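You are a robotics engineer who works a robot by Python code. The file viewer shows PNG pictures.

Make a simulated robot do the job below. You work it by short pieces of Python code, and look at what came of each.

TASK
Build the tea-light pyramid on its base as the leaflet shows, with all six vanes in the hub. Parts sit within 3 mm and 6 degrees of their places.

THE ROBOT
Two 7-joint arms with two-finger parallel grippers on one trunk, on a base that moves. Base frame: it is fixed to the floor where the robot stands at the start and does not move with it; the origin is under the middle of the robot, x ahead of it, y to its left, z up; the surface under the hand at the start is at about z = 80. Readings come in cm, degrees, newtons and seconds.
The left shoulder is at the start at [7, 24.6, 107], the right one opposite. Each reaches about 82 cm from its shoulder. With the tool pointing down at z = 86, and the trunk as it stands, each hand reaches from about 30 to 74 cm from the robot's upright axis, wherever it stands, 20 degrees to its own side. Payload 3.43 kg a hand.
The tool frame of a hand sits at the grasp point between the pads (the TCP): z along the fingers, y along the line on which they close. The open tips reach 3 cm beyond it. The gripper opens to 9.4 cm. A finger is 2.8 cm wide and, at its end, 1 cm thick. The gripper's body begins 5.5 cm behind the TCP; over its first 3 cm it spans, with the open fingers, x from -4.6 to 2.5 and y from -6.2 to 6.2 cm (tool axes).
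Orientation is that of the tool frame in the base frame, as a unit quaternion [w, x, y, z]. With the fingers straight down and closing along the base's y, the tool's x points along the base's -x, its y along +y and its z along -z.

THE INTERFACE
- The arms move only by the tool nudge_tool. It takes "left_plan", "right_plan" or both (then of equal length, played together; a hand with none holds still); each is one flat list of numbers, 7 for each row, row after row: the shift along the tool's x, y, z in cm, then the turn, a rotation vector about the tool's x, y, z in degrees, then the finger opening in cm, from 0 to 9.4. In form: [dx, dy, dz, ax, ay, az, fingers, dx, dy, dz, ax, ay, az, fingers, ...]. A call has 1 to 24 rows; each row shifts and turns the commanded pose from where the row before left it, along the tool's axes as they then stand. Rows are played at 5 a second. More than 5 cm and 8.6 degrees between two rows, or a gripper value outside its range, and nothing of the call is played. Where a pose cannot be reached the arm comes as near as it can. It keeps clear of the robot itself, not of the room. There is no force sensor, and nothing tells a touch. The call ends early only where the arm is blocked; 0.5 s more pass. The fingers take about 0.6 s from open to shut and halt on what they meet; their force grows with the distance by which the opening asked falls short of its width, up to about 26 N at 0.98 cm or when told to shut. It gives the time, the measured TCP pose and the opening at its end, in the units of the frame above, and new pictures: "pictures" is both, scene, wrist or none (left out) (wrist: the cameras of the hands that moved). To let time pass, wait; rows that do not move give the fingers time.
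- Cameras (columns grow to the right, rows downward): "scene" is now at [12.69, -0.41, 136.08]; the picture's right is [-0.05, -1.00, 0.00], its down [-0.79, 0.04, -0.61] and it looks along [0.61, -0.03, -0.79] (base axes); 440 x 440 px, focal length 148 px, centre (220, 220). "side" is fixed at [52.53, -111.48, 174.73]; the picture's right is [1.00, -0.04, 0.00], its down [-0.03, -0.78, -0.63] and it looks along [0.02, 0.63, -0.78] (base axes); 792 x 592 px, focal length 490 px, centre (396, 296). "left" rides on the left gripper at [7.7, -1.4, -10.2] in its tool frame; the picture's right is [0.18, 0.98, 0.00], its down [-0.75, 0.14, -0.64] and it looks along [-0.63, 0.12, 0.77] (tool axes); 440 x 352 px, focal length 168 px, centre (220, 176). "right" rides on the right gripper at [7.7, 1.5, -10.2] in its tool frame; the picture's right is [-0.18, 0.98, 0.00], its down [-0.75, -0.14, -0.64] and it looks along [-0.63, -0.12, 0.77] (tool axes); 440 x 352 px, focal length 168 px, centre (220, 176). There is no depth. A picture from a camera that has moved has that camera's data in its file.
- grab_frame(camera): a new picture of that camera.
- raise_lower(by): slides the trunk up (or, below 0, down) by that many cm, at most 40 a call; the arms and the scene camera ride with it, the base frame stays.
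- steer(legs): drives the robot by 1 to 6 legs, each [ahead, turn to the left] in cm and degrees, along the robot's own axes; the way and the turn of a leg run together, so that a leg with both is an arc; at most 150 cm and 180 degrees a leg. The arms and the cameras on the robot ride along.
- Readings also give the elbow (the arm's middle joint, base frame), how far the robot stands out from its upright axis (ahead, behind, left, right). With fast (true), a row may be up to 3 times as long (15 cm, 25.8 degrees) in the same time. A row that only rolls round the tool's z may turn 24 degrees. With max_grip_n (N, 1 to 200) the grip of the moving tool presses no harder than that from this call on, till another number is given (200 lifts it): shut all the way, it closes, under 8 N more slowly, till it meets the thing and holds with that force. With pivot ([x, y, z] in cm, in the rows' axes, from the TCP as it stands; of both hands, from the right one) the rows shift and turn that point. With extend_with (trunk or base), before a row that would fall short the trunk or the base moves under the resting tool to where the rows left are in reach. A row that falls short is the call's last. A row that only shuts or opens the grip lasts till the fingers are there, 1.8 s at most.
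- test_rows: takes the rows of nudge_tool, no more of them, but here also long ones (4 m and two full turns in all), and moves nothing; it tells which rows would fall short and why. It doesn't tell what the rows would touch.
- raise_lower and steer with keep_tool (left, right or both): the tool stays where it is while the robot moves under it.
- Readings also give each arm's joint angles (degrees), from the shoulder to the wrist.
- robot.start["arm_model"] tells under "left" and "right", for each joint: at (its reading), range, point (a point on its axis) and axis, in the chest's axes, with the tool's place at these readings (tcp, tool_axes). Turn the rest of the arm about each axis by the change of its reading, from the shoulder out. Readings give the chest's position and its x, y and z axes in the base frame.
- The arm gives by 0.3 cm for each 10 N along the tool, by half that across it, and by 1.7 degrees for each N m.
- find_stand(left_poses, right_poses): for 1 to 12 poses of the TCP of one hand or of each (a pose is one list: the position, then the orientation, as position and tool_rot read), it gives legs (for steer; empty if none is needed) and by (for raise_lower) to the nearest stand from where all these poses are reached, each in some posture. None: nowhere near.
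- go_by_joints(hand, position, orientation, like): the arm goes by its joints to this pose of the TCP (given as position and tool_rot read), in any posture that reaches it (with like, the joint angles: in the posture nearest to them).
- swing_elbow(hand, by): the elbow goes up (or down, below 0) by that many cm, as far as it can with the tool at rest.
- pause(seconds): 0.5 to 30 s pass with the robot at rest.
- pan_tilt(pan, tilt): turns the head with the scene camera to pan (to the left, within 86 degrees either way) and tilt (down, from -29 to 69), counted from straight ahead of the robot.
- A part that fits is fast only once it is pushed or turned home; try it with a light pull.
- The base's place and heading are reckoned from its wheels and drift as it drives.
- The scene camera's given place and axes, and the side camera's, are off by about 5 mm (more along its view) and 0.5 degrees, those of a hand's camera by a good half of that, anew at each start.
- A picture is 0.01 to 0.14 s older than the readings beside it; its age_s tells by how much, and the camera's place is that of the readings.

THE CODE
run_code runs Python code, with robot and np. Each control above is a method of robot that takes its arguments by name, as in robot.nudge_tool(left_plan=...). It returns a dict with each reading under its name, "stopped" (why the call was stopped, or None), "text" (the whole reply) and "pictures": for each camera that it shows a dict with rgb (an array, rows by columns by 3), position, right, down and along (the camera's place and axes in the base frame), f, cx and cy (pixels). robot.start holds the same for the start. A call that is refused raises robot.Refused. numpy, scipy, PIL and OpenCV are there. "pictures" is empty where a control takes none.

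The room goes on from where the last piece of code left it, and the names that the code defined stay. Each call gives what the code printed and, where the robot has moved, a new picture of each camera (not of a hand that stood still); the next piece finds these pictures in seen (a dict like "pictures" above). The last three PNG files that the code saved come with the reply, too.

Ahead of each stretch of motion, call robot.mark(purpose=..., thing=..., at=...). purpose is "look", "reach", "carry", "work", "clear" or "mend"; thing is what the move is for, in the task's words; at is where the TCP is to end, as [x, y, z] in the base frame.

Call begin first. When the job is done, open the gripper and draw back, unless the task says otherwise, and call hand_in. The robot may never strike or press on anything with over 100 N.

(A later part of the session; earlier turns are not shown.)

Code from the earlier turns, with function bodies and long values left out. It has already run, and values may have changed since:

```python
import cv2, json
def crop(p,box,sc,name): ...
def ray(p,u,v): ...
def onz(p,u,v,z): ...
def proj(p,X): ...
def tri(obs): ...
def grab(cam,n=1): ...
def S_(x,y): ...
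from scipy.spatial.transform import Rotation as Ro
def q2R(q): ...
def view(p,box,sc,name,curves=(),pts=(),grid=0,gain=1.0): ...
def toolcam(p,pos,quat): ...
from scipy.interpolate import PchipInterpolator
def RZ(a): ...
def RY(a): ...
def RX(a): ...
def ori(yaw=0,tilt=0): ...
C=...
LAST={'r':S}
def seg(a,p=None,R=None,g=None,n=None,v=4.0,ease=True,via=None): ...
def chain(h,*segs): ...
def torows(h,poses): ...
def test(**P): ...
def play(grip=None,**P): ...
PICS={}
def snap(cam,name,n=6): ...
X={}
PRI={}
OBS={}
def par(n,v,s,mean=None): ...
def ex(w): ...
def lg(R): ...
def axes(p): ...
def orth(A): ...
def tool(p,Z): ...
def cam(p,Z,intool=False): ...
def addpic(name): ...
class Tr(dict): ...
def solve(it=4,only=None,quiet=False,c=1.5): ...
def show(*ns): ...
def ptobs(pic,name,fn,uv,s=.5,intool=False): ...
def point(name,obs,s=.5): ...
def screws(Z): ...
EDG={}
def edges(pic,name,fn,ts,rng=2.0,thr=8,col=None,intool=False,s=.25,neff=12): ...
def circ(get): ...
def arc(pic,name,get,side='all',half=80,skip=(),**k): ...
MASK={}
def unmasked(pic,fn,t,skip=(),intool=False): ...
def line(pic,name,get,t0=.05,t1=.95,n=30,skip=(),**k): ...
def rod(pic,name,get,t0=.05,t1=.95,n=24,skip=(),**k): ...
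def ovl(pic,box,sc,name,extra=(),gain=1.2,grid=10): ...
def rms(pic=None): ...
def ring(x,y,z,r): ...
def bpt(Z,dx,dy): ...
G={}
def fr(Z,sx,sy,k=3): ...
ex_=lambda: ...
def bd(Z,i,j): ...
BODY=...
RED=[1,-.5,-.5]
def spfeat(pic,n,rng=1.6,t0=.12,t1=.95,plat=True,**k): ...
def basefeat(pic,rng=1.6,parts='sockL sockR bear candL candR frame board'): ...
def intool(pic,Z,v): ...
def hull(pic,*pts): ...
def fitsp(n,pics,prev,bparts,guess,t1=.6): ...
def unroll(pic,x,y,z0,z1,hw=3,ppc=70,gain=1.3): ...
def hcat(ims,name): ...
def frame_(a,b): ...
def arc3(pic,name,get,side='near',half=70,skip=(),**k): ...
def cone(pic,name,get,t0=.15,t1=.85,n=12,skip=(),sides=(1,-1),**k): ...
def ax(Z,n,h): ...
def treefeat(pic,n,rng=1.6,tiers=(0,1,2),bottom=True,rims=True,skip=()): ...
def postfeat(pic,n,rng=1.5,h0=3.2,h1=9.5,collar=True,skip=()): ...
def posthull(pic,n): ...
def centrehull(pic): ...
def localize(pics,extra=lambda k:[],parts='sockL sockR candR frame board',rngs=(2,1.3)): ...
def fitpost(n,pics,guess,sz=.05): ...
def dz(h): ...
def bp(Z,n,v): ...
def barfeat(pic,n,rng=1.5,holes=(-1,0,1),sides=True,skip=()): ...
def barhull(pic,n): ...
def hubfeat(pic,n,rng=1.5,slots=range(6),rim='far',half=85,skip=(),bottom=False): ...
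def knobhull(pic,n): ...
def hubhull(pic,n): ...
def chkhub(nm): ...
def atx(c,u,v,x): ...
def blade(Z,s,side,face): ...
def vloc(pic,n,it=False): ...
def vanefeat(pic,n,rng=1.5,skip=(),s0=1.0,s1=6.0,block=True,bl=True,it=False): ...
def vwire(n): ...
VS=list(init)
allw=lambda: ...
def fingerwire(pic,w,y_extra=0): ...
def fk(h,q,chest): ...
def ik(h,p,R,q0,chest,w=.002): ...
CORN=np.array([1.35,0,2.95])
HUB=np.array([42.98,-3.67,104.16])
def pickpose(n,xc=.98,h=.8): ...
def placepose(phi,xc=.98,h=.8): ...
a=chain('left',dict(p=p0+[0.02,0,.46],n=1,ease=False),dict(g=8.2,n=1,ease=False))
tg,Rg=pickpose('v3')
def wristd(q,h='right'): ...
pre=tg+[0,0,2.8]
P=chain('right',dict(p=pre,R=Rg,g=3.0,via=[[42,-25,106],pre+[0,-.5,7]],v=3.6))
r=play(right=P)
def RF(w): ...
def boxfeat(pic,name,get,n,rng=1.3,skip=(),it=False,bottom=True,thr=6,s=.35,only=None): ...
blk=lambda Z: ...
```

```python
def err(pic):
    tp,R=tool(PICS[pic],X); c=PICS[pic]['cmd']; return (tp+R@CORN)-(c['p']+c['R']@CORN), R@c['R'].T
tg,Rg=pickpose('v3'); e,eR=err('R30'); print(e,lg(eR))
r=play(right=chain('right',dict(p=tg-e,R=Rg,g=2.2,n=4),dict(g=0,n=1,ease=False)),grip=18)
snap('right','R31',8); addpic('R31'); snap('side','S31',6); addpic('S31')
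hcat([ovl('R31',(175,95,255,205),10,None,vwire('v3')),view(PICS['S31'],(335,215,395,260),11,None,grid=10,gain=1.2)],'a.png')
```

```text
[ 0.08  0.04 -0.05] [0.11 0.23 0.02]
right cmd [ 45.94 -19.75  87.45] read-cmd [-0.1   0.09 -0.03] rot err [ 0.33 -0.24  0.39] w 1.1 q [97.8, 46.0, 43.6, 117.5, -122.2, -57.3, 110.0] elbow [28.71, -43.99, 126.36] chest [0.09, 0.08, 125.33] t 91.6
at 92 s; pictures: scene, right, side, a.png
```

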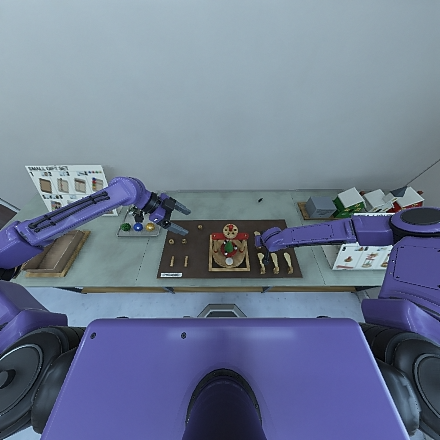

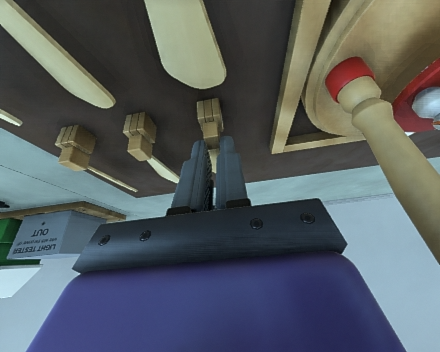

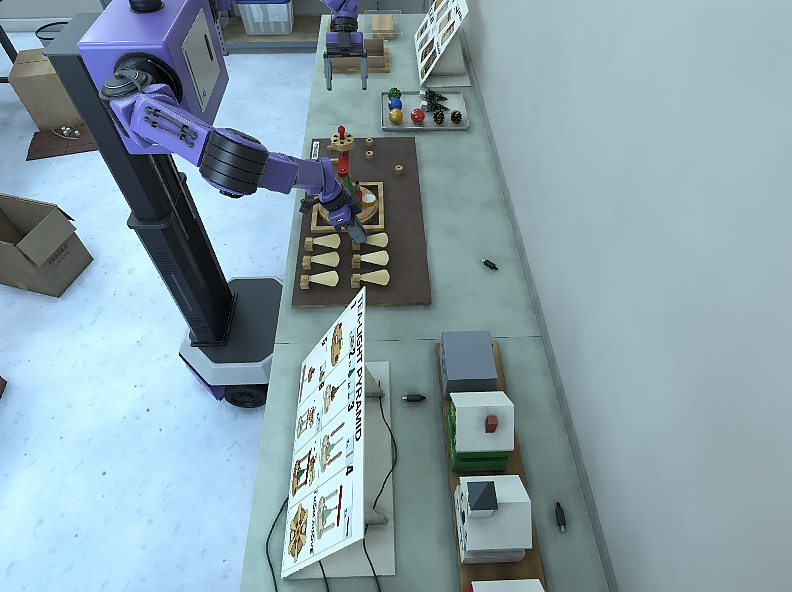

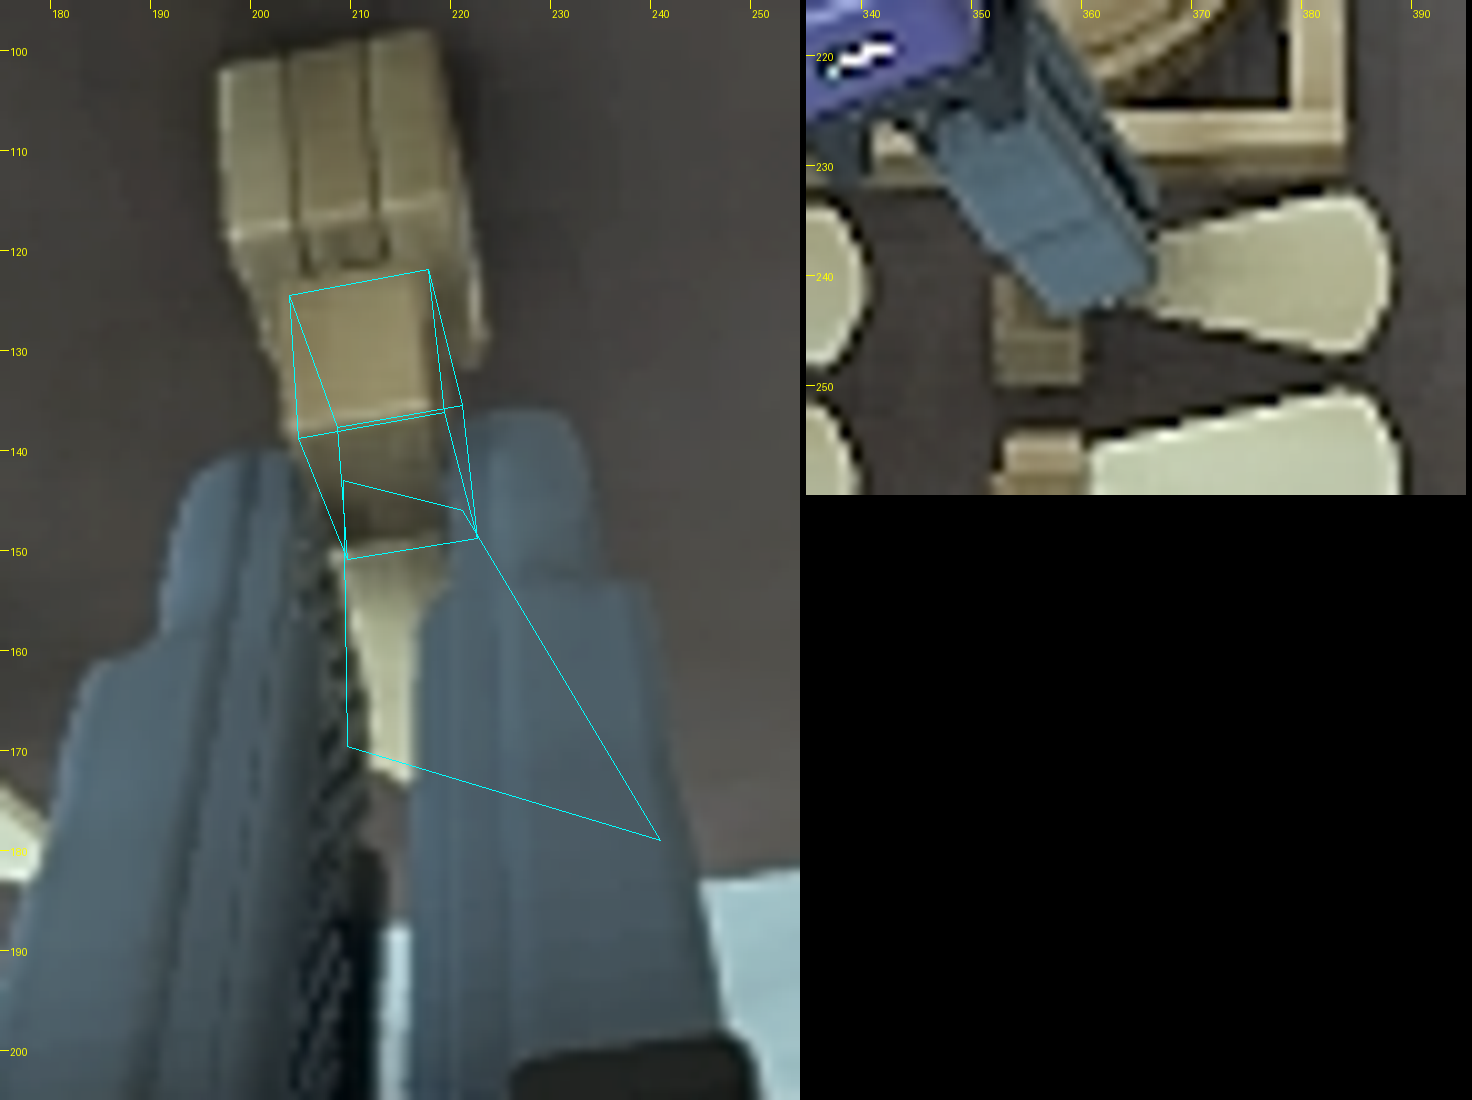

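```python
MASK['R31']=RF(1.1)+[[(322,50),(375,50),(440,165),(440,270),(400,230),(325,95)],[(385,80),(440,40),(440,140),(390,135)]]; PRI['d_R31'][1][:]=[.15,.15,.15,.4,.4,.4]
par('w31',X['v3'],[.1,.1,.05,2,2,2])
for rng in(2.2,1.5,1.3):
    basefeat('R31',rng,'frame board'); arc('R31','sockbR',G['sockbR'],'near',80,rng=rng,col=[0,1,0],thr=10,s=.35)
    for n in('v4','v5'): vanefeat('R31',n,rng,block=False,s0=.5); boxfeat('R31',n+'k',blk,n)
    for n in('v0','v1'): vanefeat('R31',n,rng,block=False,s0=.5)
    boxfeat('R31','w31k',blk,'w31',rng=1.5)
    solve(2,only=['d_R31','w31'])
show('d_R31','w31','v3'); print(err('R31')[0],lg(err('R31')[1]),'vane in tool',intool('R31',X,X['w31'][:3]))
pl,Rp=placepose(30)
robot.mark(purpose="carry",thing="vane",at=list(pl))
r=play(right=chain('right',dict(p=C['right']['p']+[0,0,3.5],n=5)))
snap('right','R32',10); addpic('R32'); snap('side','S32',6); addpic('S32')
hcat([view(PICS['R32'],(180,90,250,185),11,None,grid=10,gain=1.2),view(PICS['S32'],(335,205,395,260),11,None,grid=10,gain=1.2)],'a.png')
```

```text
d_R31 [ 0.14  0.07 -0.02 -0.01 -0.12  0.22] +- [0.01 0.   0.01 0.02 0.04 0.04]
w31 [ 45.08 -19.76  84.99  -0.99   1.07   4.04] +- [0.04 0.02 0.04 1.39 0.98 0.69]
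v3 [ 45.03 -19.71  84.99   0.27  -0.18   1.67] +- [0.01 0.01 0.01 0.09 0.32 0.17]
[ 0.14  0.04 -0.04] [ 0.23 -0.22  0.34] vane in tool [ 1.9  -0.03  1.8 ]
right cmd [ 45.94 -19.75  90.95] read-cmd [ 0.02 -0.04 -0.04] rot err [ 0.11 -0.24  0.34] w 1.09 q [103.8, 48.3, 43.3, 121.6, -116.5, -59.6, 107.5] elbow [27.81, -44.98, 128.3] chest [0.08, 0.03, 125.33] t 93.0
at 93 s; pictures: scene, right, side, a.png
```

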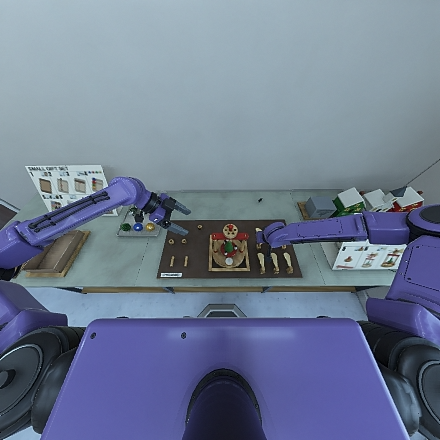

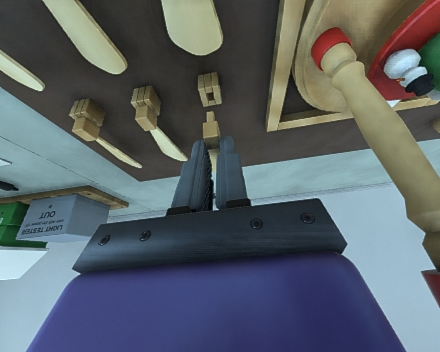

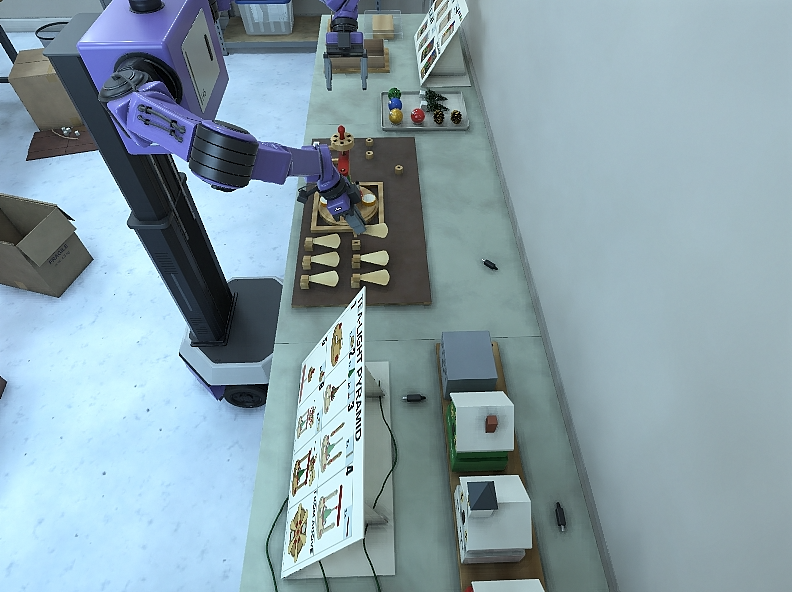

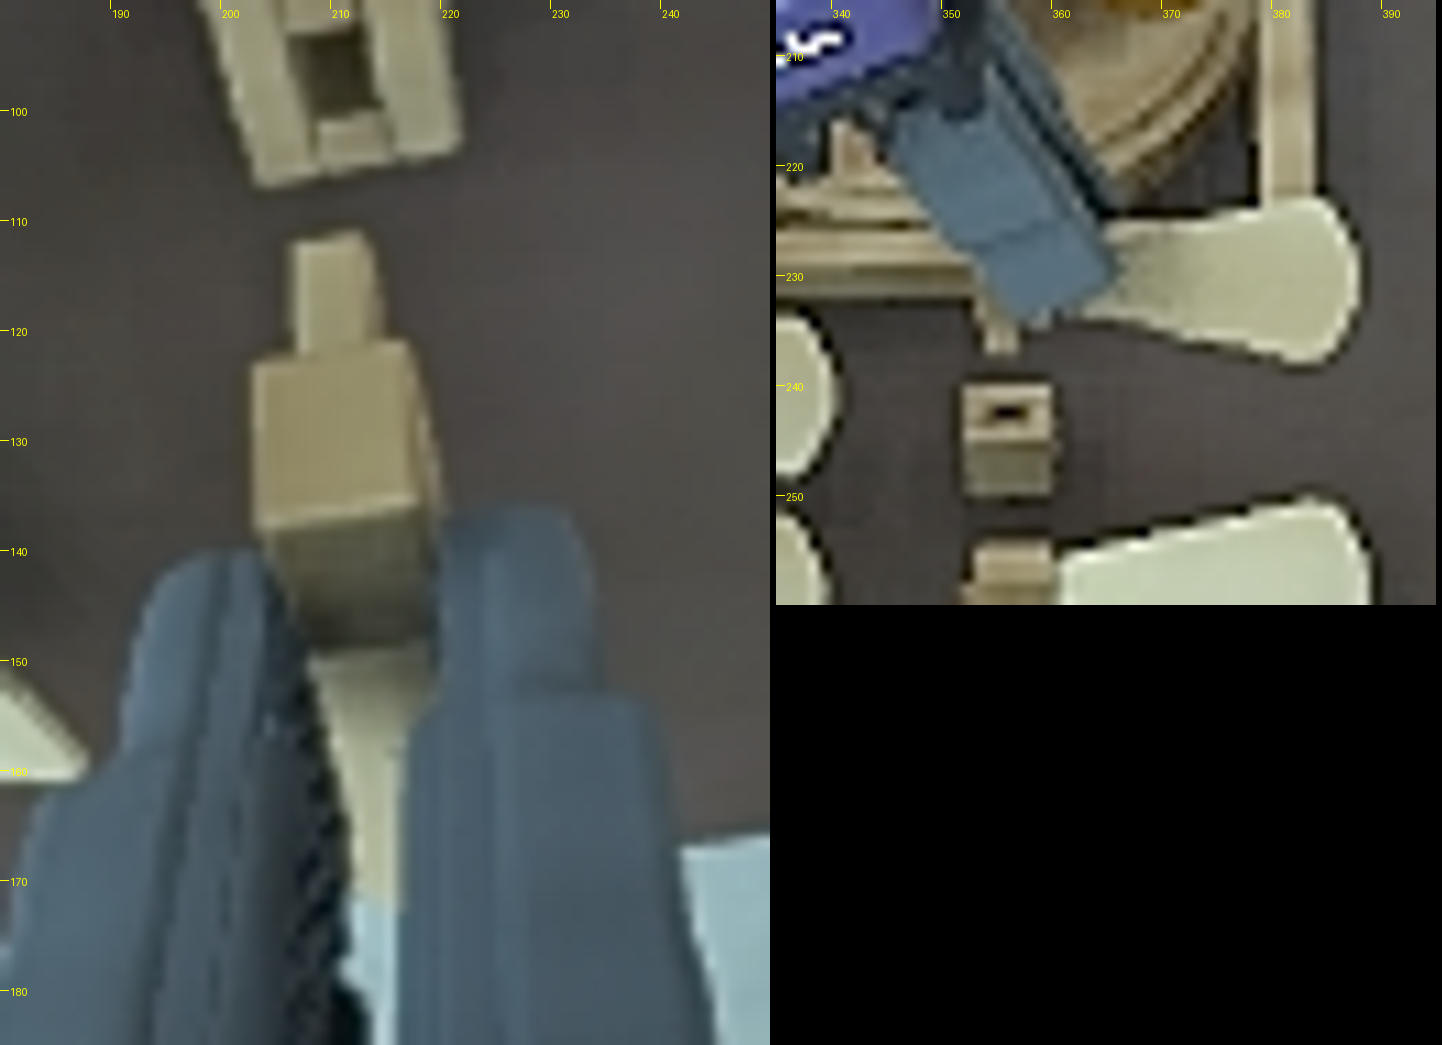

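```python
MASK['R32']=RF(1.1)+[[(305,25),(355,25),(440,185),(440,280),(405,220),(310,65)],[(365,80),(440,0),(440,120),(380,115)]]; PRI['d_R32'][1][:]=[.15,.15,.15,.4,.4,.4]; X['d_R32'][:]=X['d_R31']
par('w32',X['v3']+[.03,-.03,3.5,0,0,0],[.3,.3,.3,2,2,3])
par('vt',[.15,.95,.3,1.4],[.15,.15,.1,.5])  # tenon x0,x1,half width,length
ten=lambda Z:(Z['vt'][0],Z['vt'][1],Z['vt'][2],-Z['vd'][2]-Z['vt'][3],-Z['vd'][2])
par('hs',[45.6,-19.7,83.3,0,0,0],[.3,.3,.3,1,.01,.01]); par('hsd',[.47,.34,1.0,.9],.1)
def rectfeat(pic,name,n,get,rng=1.3,thr=8):
    cs=[(1,1),(-1,1),(-1,-1),(1,-1),(1,1)]
    for i in range(4): line(pic,name+str(i),lambda Z,i=i:tuple(bp(Z,n,[c[0]*get(Z)[0],c[1]*get(Z)[1],0]) for c in cs[i:i+2]),.2,.8,n=6,rng=rng,thr=thr,s=.3)
OBS[('w32','tie')]=lambda Z:(intool('R32',Z,Z['w32'][:3])-intool('R31',Z,Z['v3'][:3]))/.05
MASK['S32']=[[(343,214),(355,208),(366,230),(357,235.5)]]
for rng in(2.2,1.5,1.3):
    basefeat('R32',rng,'frame board'); arc('R32','sockbR',G['sockbR'],'near',80,rng=rng,col=[0,1,0],thr=10,s=.35)
    for n in('v4','v5'): vanefeat('R32',n,rng,block=False,s0=.5); boxfeat('R32',n+'k',blk,n)
    boxfeat('R32','w32k',blk,'w32',rng=1.5)
    boxfeat('R32','w32t',ten,'w32',rng=rng,skip=[hull('R32',*vwire('w32')[:2])])
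    boxfeat('S32','w32t',ten,'w32',rng=1.3,only=('200','210','000'),skip=[[(350,220),(365,220),(365,233),(350,233)]])
    vanefeat('S32','w32',rng,block=False,s0=2)
    rectfeat('R32','hs','hs',lambda Z:Z['hsd'][:2],rng); rectfeat('S32','hs','hs',lambda Z:Z['hsd'][:2],1.3)
    boxfeat('R32','hb',lambda Z:(-Z['hsd'][2],Z['hsd'][2],Z['hsd'][3],Z['bz'][5]-Z['hs'][2],0),'hs',rng=rng)
    solve(2,only=['d_R32','w32','vt','hs','hsd'])
show('d_R32','w32','vt','hs','hsd'); print('vane in tool',intool('R32',X,X['w32'][:3]))
def twire(n):
    x0,x1,w,z0,z1=ten(X); return [bp(X,n,[[x0,-w,z],[x0,w,z],[x1,w,z],[x1,-w,z],[x0,-w,z]]) for z in(z0,z1)]
hcat([ovl('R32',(185,68,235,160),12,None,twire('w32')),ovl('S32',(345,215,395,255),14,None,twire('w32'))],'a.png')
```

```text
d_R32 [ 0.12 -0.06 -0.02 -0.13 -0.17  0.27] +- [0.02 0.01 0.01 0.04 0.06 0.05]
w32 [ 44.97 -19.87  88.54   1.38   1.21   3.38] +- [0.03 0.02 0.03 0.56 0.42 0.57]
vt [0.31 0.89 0.3  1.37] +- [0.05 0.11 0.01 0.04]
hs [ 45.58 -19.71  83.28  -0.44  -0.    -0.  ] +- [0.01 0.01 0.02 0.38 0.01 0.01]
hsd [0.44 0.34 1.01 0.94] +- [0.01 0.01 0.01 0.01]
vane in tool [ 1.95 -0.01  1.72]
at 93 s; pictures: a.png
```

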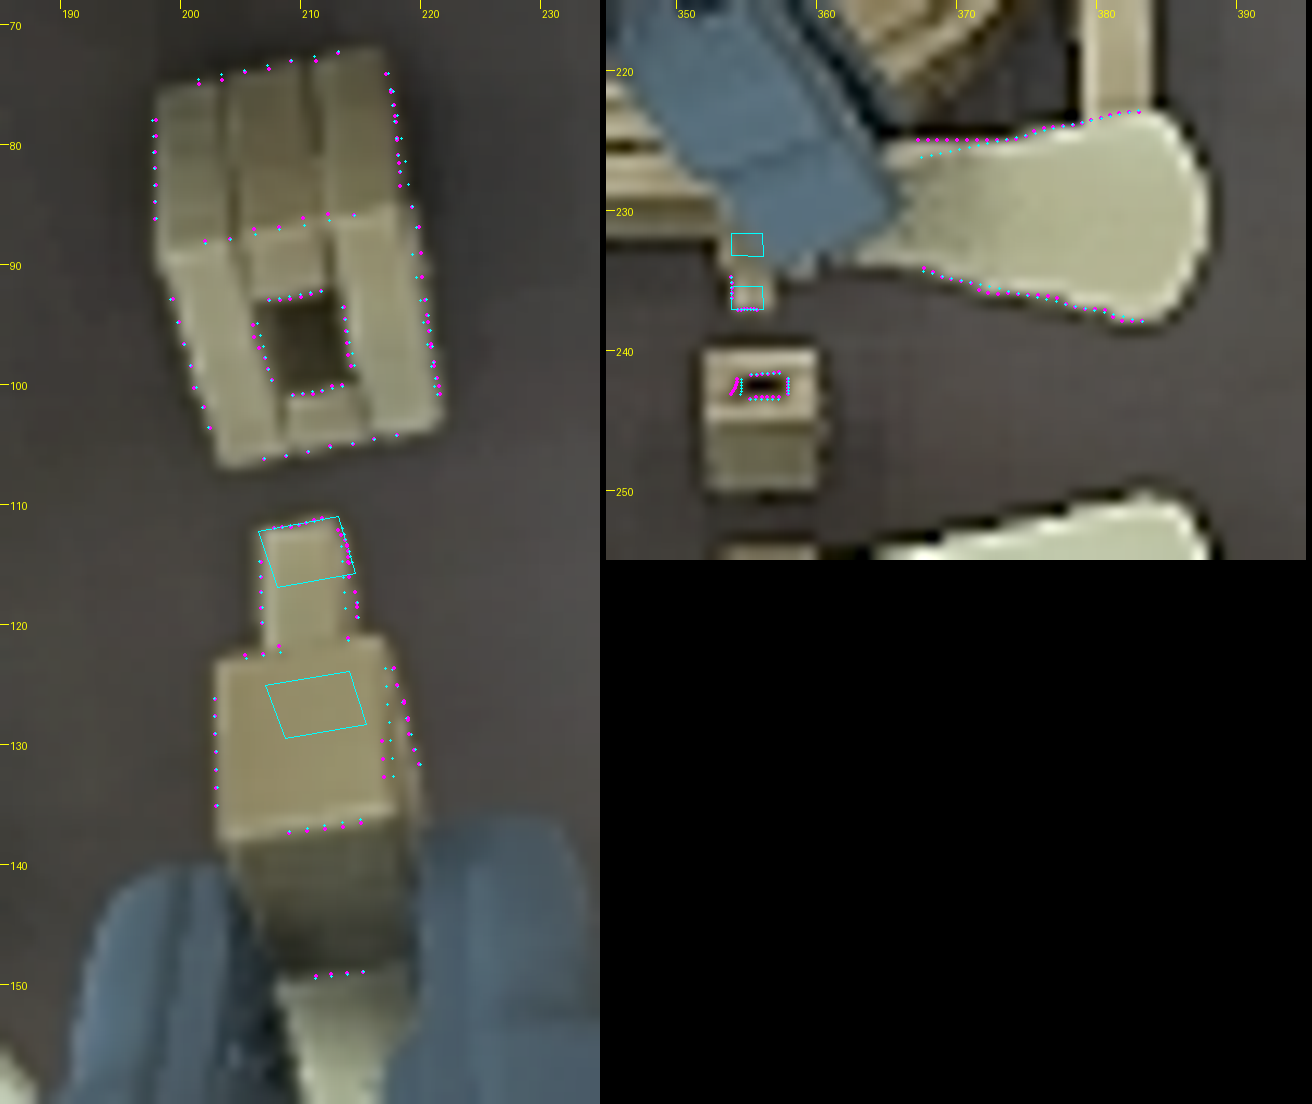

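```python
from scipy.spatial import cKDTree
def poseR(b): return RZ(b[3])@RX(b[4])@RY(b[5])
def rel(pic,Z,n):
    tp,R=tool(PICS[pic],Z); return R.T@(Z[n][:3]-tp), R.T@poseR(Z[n])
PRI['vt'][0][:3]=[.2,1.0,.3]; PRI['vt'][1][:3]=.02
def inhand(n,pic,pick,v):
    """tie world pose n (seen in pic) to where vane v stood in the hand at the pick"""
    p0,R0=rel(pick,X,v); t=np.degrees(np.arctan2(R0[2,0],-R0[0,0]))   # tool tilt against the vane
    def f(Z):
        p,R=rel(pic,Z,n); return np.r_[(p-[p0[0],0,p0[2]])/[.03,.02,.03],lg(ori(0,t)@R)/[.3,.7,.3]]
    OBS[(n,'tie')]=f; return t
print(inhand('w32','R32','R31','v3'))
OBS.pop(('S32','w32b1'),None)
for rng in(1.5,1.3):
    boxfeat('R32','w32k',blk,'w32',rng=1.3); boxfeat('R32','w32t',ten,'w32',rng=rng,skip=[hull('R32',*vwire('w32')[:2])]); solve(2,only=['w32','vt'])
show('w32','vt'); HP,HR=rel('R32',X,'w32'); print(HP,lg(ori(0,26)@HR))
# clearance model
def boxpts(lo,hi,st=.7): return np.array(np.meshgrid(*[np.linspace(a,b,max(2,int((b-a)/st)+2)) for a,b in zip(lo,hi)])).reshape(3,-1).T
def sph(c,r,n=150):
    k=np.arange(n)+.5; ph=np.arccos(1-2*k/n); th=np.pi*(1+5**.5)*k; return np.array(c)+r*np.c_[np.cos(th)*np.sin(ph),np.sin(th)*np.sin(ph),np.cos(ph)]
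def handpts(g,h='right'):
    o=[boxpts([-2.5,-5.4,-13],[2.5,5.4,-5.5],1.2),boxpts([-4.6,-2.5,-13],[-2.5,2.5,-7],1.2),sph([8.8,1.6 if h=='right' else -1.6,-11.5],3),sph([0,0,-15],5.2),sph([0,0,-20],7.5,300)]
    for s in(1,-1):
        a,b=sorted([s*g/2,s*(g/2+1.05)]); o.append(boxpts([-1.4,a,1.4],[1.4,b,3],.4)); a,b=sorted([s*g/2,s*(g/2+1.9)]); o.append(boxpts([-1.4,a,-5.5],[1.4,b,1.4]))
    return np.vstack(o)
VP=np.vstack([boxpts([0,-.6,-1.45],[1.8,.6,0],.3),boxpts([.2,-.3,-2.9],[1,.3,-1.45],.3),[blade(X,s,f,0) for s in np.arange(0,7.6,.4) for f in np.linspace(-1,1,7)]])
def seatpose(phi,hub=None):
    b=X[hub] if hub else np.r_[HUB,0,0,0]; R=poseR(b)@RZ(phi); return b[:3]+R@[X['hubd'][1]-.6,0,X['vd'][2]],R
PLACED=[]; LEFTV=['v0','v1','v2','v4','v5']
def world():
    o=[ring(*HUB[:2],z,r) for z,r in((102.3,2.9),(103.2,2.9),(104.16,2.9),(104.16,2),(104.16,1),(105,.55),(106.2,.88),(106.9,.88),(107.4,.45),(107.85,.05),(100,.3),(101,.3),(86,4.2),(89,3.9),(91,1.3),(83.3,8.5))]
    o+=[ring(43,y,z,.9) for y in(2.93,-10.27) for z in np.arange(84,99,1.)]+[boxpts([41.7,-11.8,98.3],[44.3,4.4,99.8]),boxpts([30,-39,81.2],[64,10,81.3],1.5),boxpts([33,-13.7,82.4],[53,-12.2,82.5])]
    for phi in PLACED: p,R=seatpose(phi); o.append(VP@R.T+p)
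    for n in LEFTV: o.append(bp(X,n,VP))
    o.append(handpts(8.2,'left')@C['left']['R'].T+C['left']['p'])
    return cKDTree(np.vstack(o))
def clear(P,held=None):
    T=world(); a=[C['right']]+P; out=[]
    for i in range(len(P)):
        m=[9e9,9e9]
        for u in(.5,1):
            p=a[i]['p']*(1-u)+a[i+1]['p']*u; R=a[i]['R']@ex(u*lg(a[i]['R'].T@a[i+1]['R']))
            m[0]=min(m[0],T.query(handpts(max(a[i+1]['g'],1.2))@R.T+p)[0].min())
            if held: m[1]=min(m[1],T.query((VP@held[1].T+held[0])@R.T+p)[0].min())
        out.append(m)
    return np.array(out)
def spline(keys,v=4.0,w=8.3,e=.15):
    """keys: x,y,z,yaw,tilt,g -> poses on a smooth path"""
    K=np.array(keys,float); cost=lambda A:np.maximum(np.hypot(np.linalg.norm(np.diff(A[:,:3],axis=0),axis=1)/v,np.hypot(np.diff(A[:,3]),np.diff(A[:,4]))/w),1e-6)
    s=np.r_[0,np.cumsum(cost(K))]; F=PchipInterpolator(s,K)(np.linspace(0,s[-1],400)); s2=np.r_[0,np.cumsum(cost(F))]
    n=int(np.ceil(s2[-1]/(1-e))); out=[]
    for i in range(1,n+1):
        u=i/n; u=(u*u/(2*e) if u<e else (1-e-(1-u)**2/(2*e) if u>1-e else u-e/2))/(1-e)
        k=np.array([np.interp(u*s2[-1],s2,F[:,j]) for j in range(6)]); out.append(dict(p=k[:3],R=ori(k[3],k[4]),g=k[5],yaw=k[3],tilt=k[4]))
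    return out
def table(P,held=None):
    c=clear(P,held); print(np.array([[*q['p'],q.get('yaw',0),wristd(q),m[0],min(m[1],99)] for q,m in zip(P,c)]).round(1))
def hoverpose(phi,HP,HR,up):
    p,R=seatpose(phi); Rt=R@HR.T; return p+[0,0,up]-Rt@HP, np.degrees(np.arctan2(HR[2,0],-HR[0,0]))
hv,tl=hoverpose(30,HP,HR,1.45+.7); p0=C['right']['p']; print(hv,tl)
P=spline([[*p0,.27,24,0],[46.5,-19,104,5,25,0],[46.5,-13,113,20,tl,0],[hv[0]+.6,hv[1]-.3,113,30,tl,0],[*hv,30,tl,0]])
table(P,(HP,HR)); test(right=P)
```

```text
25.887359307490893
w32 [ 45.02 -19.85  88.49   0.55   0.51   2.55] +- [0.02 0.01 0.02 0.25 0.23 0.32]
vt [0.21 1.   0.3  1.33] +- [0.02 0.02 0.01 0.02]
[1.93 0.01 1.78] [ 0.41  0.82 -0.09]
[ 44.91  -2.55 110.22] 26.82022674982427
[[ 46.  -19.7  91.9   0.3  35.5   2.6   2.9]
 [ 46.2 -19.7  94.8   0.7  34.4   2.5   4.4]
 [ 46.3 -19.5  98.4   1.9  33.3   2.6   7.4]
 [ 46.5 -19.2 102.    3.8  32.5   5.    7. ]
 [ 46.5 -18.7 105.5   6.3  32.    5.3   6.7]
 [ 46.5 -17.5 108.6   9.9  31.9   6.4   6.5]
 [ 46.5 -15.9 111.2  14.2  32.1   7.8   6.8]
 [ 46.5 -13.6 112.9  19.   32.8   8.1   7.6]
 [ 46.4 -10.5 113.   23.2  33.6   5.8   5.6]
 [ 46.2  -7.1 113.   26.6  34.6   3.6   3.4]
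 [ 45.8  -3.7 113.   29.5  35.8   2.9   1.3]
 [ 45.1  -2.6 111.2  30.   35.5   1.9   0.7]
 [ 44.9  -2.5 110.2  30.   35.3   1.4   0.4]]
every row is in reach
at 93 s; pictures: scene, side
```

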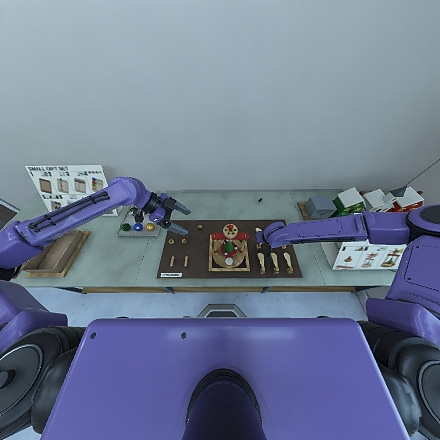

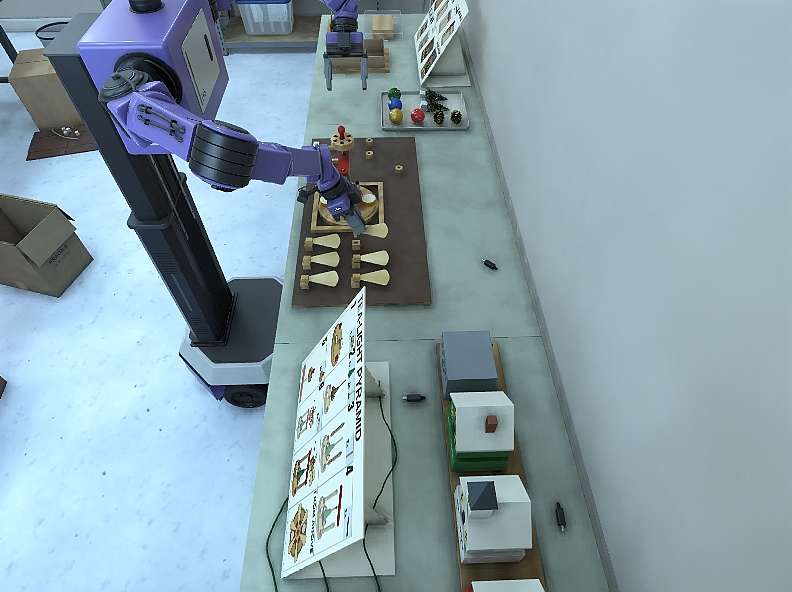

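```python
def approach(P,hv,phi,tl,n=3):
    return P+[dict(q,yaw=phi) for q in seg(P[-1],p=hv,R=ori(phi,tl),n=n,ease=False)]
top=hv+RZ(30)@[.5,0,2.0]
P=approach(spline([[*p0,.27,24,0],[46.5,-19,104,5,25,0],[46.8,-13,113,20,tl,0],[top[0]+.5,top[1]-1,114,30,tl,0],[*top,30,tl,0]]),hv,30,tl)
table(P,(HP,HR))
r=play(right=P)
snap('right','R33',10); snap('left','L33',8); snap('side','S33',8)
for n in('R33','L33','S33'): addpic(n)
view(PICS['R33'],(120,20,310,190),7,'a.png',grid=10,gain=1.2); hcat([view(PICS['L33'],(180,130,260,210),10,None,grid=10,gain=1.2),view(PICS['S33'],(320,100,390,165),10,None,grid=10,gain=1.2)],'b.png')
```

```text
[[ 46.  -19.7  92.    0.3  35.5   2.6   3. ]
 [ 46.1 -19.7  95.2   0.8  34.2   2.5   4.6]
 [ 46.3 -19.5  99.1   2.2  33.1   2.8   7.3]
 [ 46.5 -19.1 102.9   4.3  32.3   5.2   6.9]
 [ 46.6 -18.4 106.4   7.3  32.    5.6   6.6]
 [ 46.7 -16.9 109.4  11.5  32.1   6.7   6.5]
 [ 46.8 -14.9 111.9  16.3  32.6   8.2   7. ]
 [ 46.8 -12.2 113.2  21.3  33.5   7.4   7.1]
 [ 46.6  -8.9 113.6  25.5  34.4   5.2   5.1]
 [ 46.2  -5.4 113.9  29.   35.5   3.7   2.7]
 [ 45.6  -2.7 113.2  30.   36.1   3.4   1.5]
 [ 45.3  -2.3 112.2  30.   36.    2.9   1.1]
 [ 45.2  -2.4 111.6  30.   35.8   2.3   1. ]
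 [ 45.1  -2.5 110.9  30.   35.5   1.8   0.6]
 [ 44.9  -2.5 110.2  30.   35.3   1.4   0.4]]
right cmd [ 44.91  -2.55 110.22] read-cmd [ 0.04 -0.12  0.08] rot err [ 0.12  0.05 -0.07] w 1.09 q [123.3, 31.4, 62.1, 122.7, -78.6, -62.3, 80.1] elbow [29.59, -37.42, 138.73] chest [-0.07, 0.1, 125.41] t 96.5
at 96 s; pictures: scene, right, side, a.png, b.png
```

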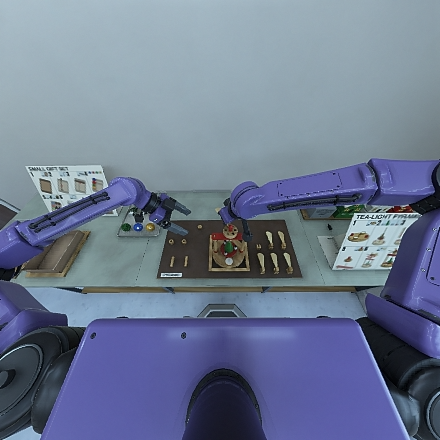

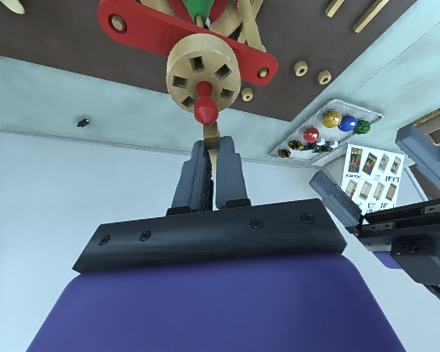

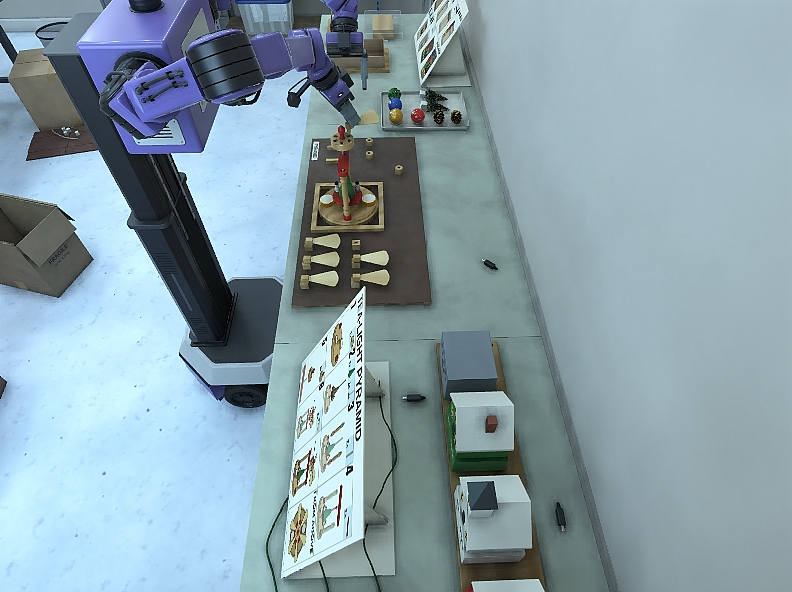

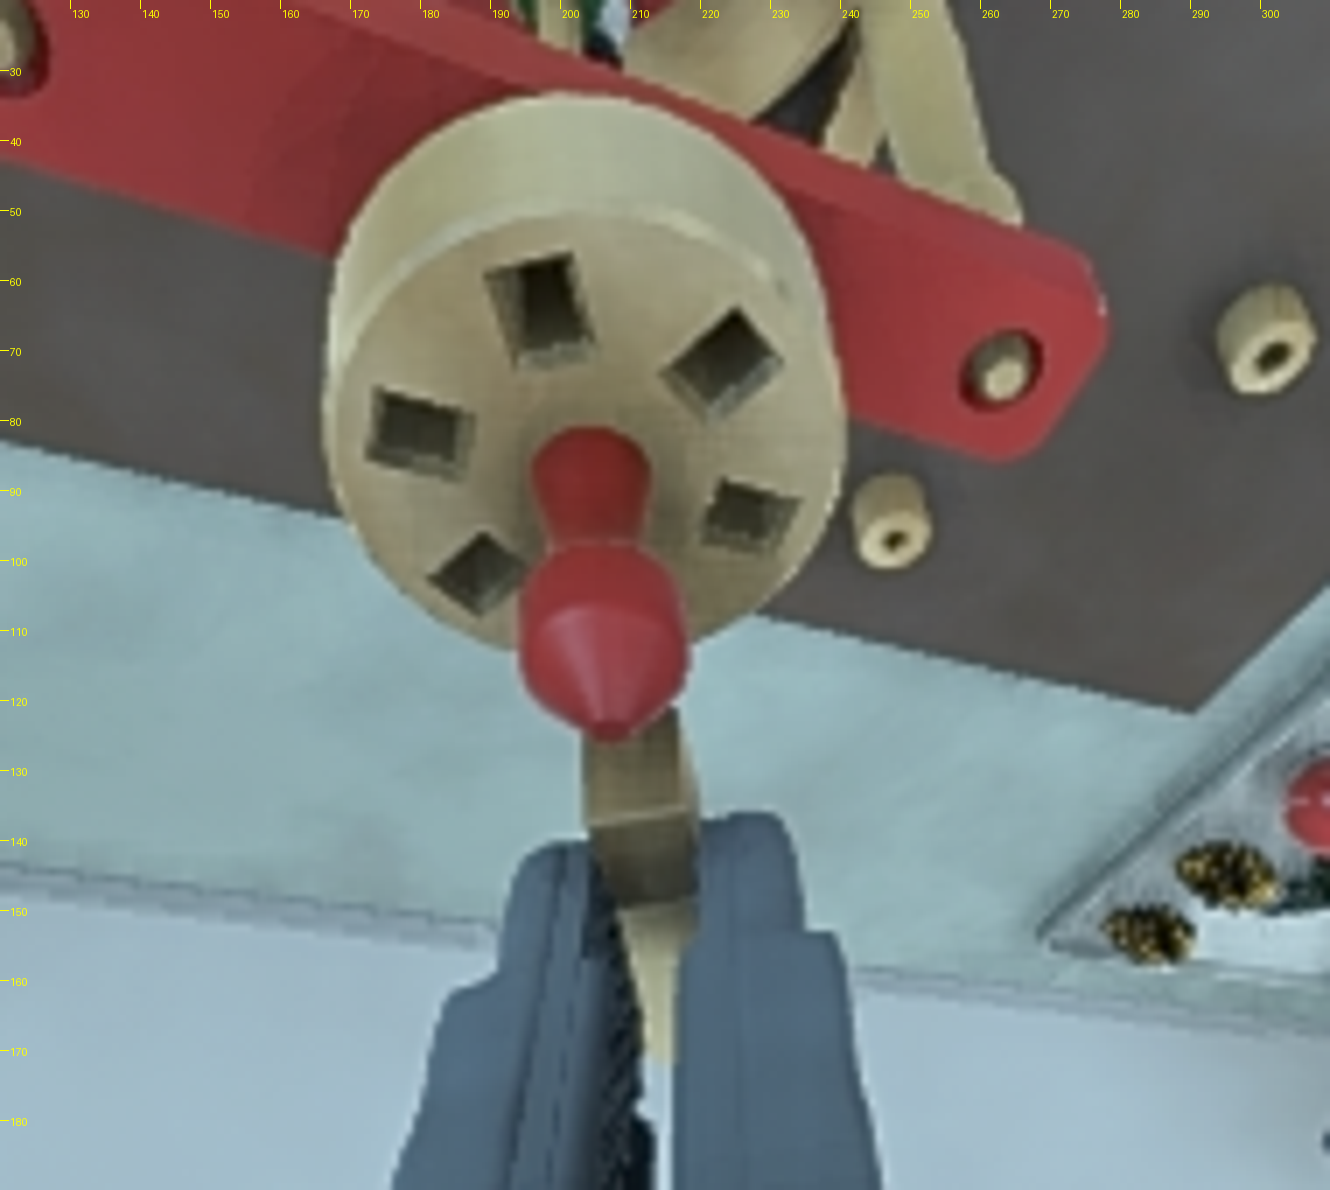

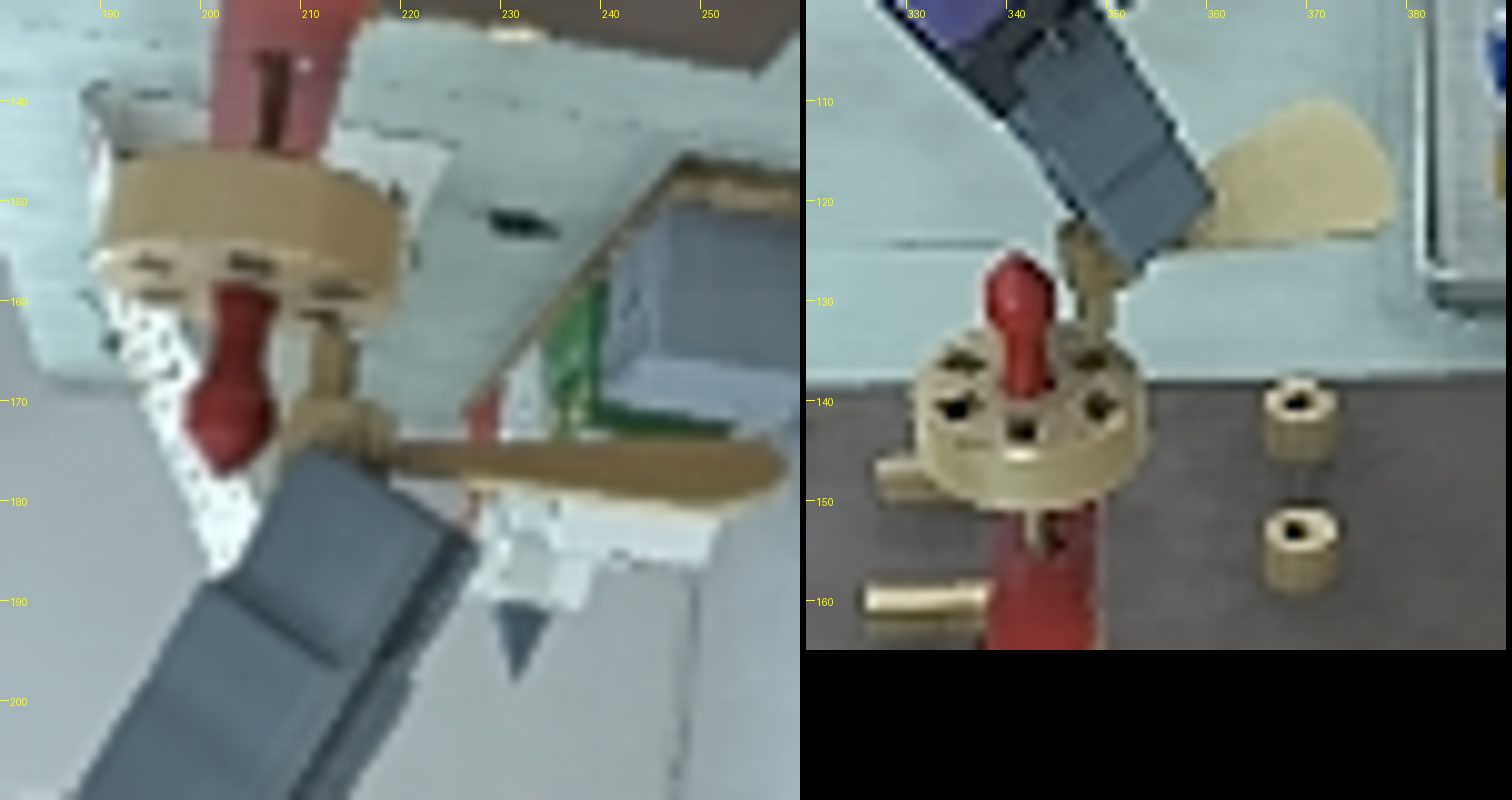

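```python
LF=[BODY['left'],[(105,205),(158,127),(174,130),(173,165),(158,208)],[(256,170),(266,146),(280,147),(325,225),(275,220)]]
def vhull(pic,n): return hull(pic,bp(X,n,VP))
def vhulls(pic,n):
    return [hull(pic,bp(X,n,VP[VP[:,0]<=1.8])),hull(pic,bp(X,n,VP[VP[:,0]>=1.8]))]
def gripmask(pic,rp):
    tp,R=tool(PICS[rp],X); H=handpts(1.2); c=cam(PICS[pic],X); o=[]
    for sel in (H[:,2]>-5.4,(H[:,2]<=-5.4)&(H[:,0]<5.5),H[:,0]>=5.8):
        W=H[sel]@R.T+tp; W=W[(W-c['position'])@c['along']>2]
        if len(W)>3: o.append(hull(pic,W))
    return o
PV={}   # placed vanes: phi -> pose name
def knobfeat(pic,n,rng,skip=()):
    rod(pic,n+'kn',lambda Z:(bp(Z,n,[0,0,2.15]),bp(Z,n,[0,0,2.7]),Z['knob'][0]),0,1,n=6,rng=rng,col=RED,thr=8,s=.3,skip=skip)
    if PICS[pic]['cam']=='right': arc3(pic,n+'kb',lambda Z:(bp(Z,n,[0,0,0]),bp(Z,n,[0,0,1]),Z['knob'][1]),'near',75,rng=rng,col=RED,thr=8,s=.3,skip=skip)
par('knob',[.88,.65],.05)
def fithover(k,phi,pick,v,hubguess,ref='w32',seated=False,useL=True,useS=True):
    Rn,Ln,Sn='R%d'%k,'L%d'%k,'S%d'%k; hn,wn='hub%d'%k,'w%d'%k
    MASK[Rn]=RF(1.1); MASK[Ln]=LF; MASK[Sn]=[]
    PRI['d_'+Rn][1][:]=[.15,.15,.15 if not seated else .4,.3,.3,.3]; PRI['d_'+Ln][1][:]=[.15,.15,.15,.3,.3,.3]; X['d_'+Ln][:]=X['d_L29']
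    par(hn,hubguess,[.15,.15,.03,5,1,1],mean=[*HUB,hubguess[3],0,0])
    solve(2,only=['d_'+Rn]); tp,R=tool(PICS[Rn],X); hp,hr=HAND[v]
    par(wn,[*(tp+R@hp),*Ro.from_matrix(R@hr).as_euler('ZXY',degrees=True)],[1,1,1,5,5,5])
    def tie(Z):
        p,R=rel(Rn,Z,wn); return np.r_[(p-hp)/.02,lg(R@hr.T)/[.3,.5,.3]]
    OBS[(wn,'tie')]=tie
    occ=lambda pic:sum([vhulls(pic,m) for m in list(PV.values())+[wn]],[])
    st=lambda pic:[barhull(pic,'barF'),hubhull(pic,hn),posthull(pic,'P1'),posthull(pic,'P2')]+occ(pic)
    if useL: localize([Ln],st,parts='candL candR frame board')
    for rng in(3,2,1.5,1.3):
        sk=[knobhull(Rn,hn)]+occ(Rn); free=[i for i in range(6) if (30+60*i) not in [a%360 for a in list(PV)+[phi]]]
        hubfeat(Rn,hn,rng,slots=free if rng<3 else (),skip=sk,bottom=True,half=100); knobfeat(Rn,hn,rng,skip=[h for m in PV.values() for h in vhulls(Rn,m)] if (phi+180)%360 in PV else ())
        barfeat(Rn,'barF',rng,holes=(1,-1),skip=[hubhull(Rn,hn)]+sk)
        boxfeat(Rn,wn+'k',blk,wn,rng=1.3,skip=[knobhull(Rn,hn)])
        for pic,use in((Ln,useL),(Sn,useS)):
            if not use: continue
            gm=gripmask(pic,Rn); sk=[knobhull(pic,hn)]+occ(pic)+gm
            hubfeat(pic,hn,min(rng,1.5),slots=(),skip=sk,bottom=True); knobfeat(pic,hn,min(rng,1.5),skip=occ(pic)+gm)
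        solve(2,only=[hn,wn,'d_'+Rn,'d_'+Ln,'knob'])
    show(hn,wn,'d_'+Rn)
    b=X[hn]; Rs=poseR(b)@RZ(phi); slot=b[:3]+Rs@[X['hubd'][1],0,0]; tip=bp(X,wn,[.6,0,-X['vd'][2]-X['vt'][3]])
    print('tenon tip - slot (radial, tangential, up):',Rs.T@(tip-slot),' turn of vane against slot (roll,pitch,yaw):',lg(Rs.T@poseR(X[wn])))
    def sw():
        d=X['hubd']; return [bp(X,hn,(np.array([[1,1,0],[-1,1,0],[-1,-1,0],[1,-1,0],[1,1,0]])*[d[2],d[3],0]+[d[1],0,0])@RZ(30+60*i).T) for i in range(6)]
    e=twire(wn)+vwire(wn)[:2]
    ovl(Rn,(140,20,280,180),8,'a.png',sw()+e); hcat([ovl(Ln,(180,135,230,190),14,None,e),ovl(Sn,(322,112,364,157),16,None,e)],'b.png')
    return slot,Rs,tip
HAND={'v3':(HP,HR)}
MASK['L29']=LF; localize(['L29'],lambda k:[barhull(k,'barF'),posthull(k,'P1'),posthull(k,'P2')],parts='candL candR frame board',rngs=(3,2,1.3)); show('d_L29')
slot,Rs,tip=fithover(33,30,'R31','v3',np.r_[HUB,0,0,0])
```

```text
d_L29 [-0.   -0.08  0.04 -0.03 -0.19 -0.2 ] +- [0.04 0.03 0.03 0.05 0.06 0.06]
hub33 [ 42.99  -3.72 104.09   0.82  -0.07   0.78] +- [0.01 0.01 0.01 0.22 0.18 0.24]
w33 [ 44.21  -3.07 107.78  29.94   0.58   0.39] +- [0.02 0.02 0.02 0.29 0.3  0.44]
d_R33 [ 0.08 -0.02  0.03 -0.05  0.25 -0.04] +- [0.02 0.02 0.02 0.1  0.1  0.07]
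tenon tip - slot (radial, tangential, up): [ 0.03 -0.04  0.93]  turn of vane against slot (roll,pitch,yaw): [ 0.25 -0.33 -0.88]
at 96 s; pictures: a.png, b.png
```

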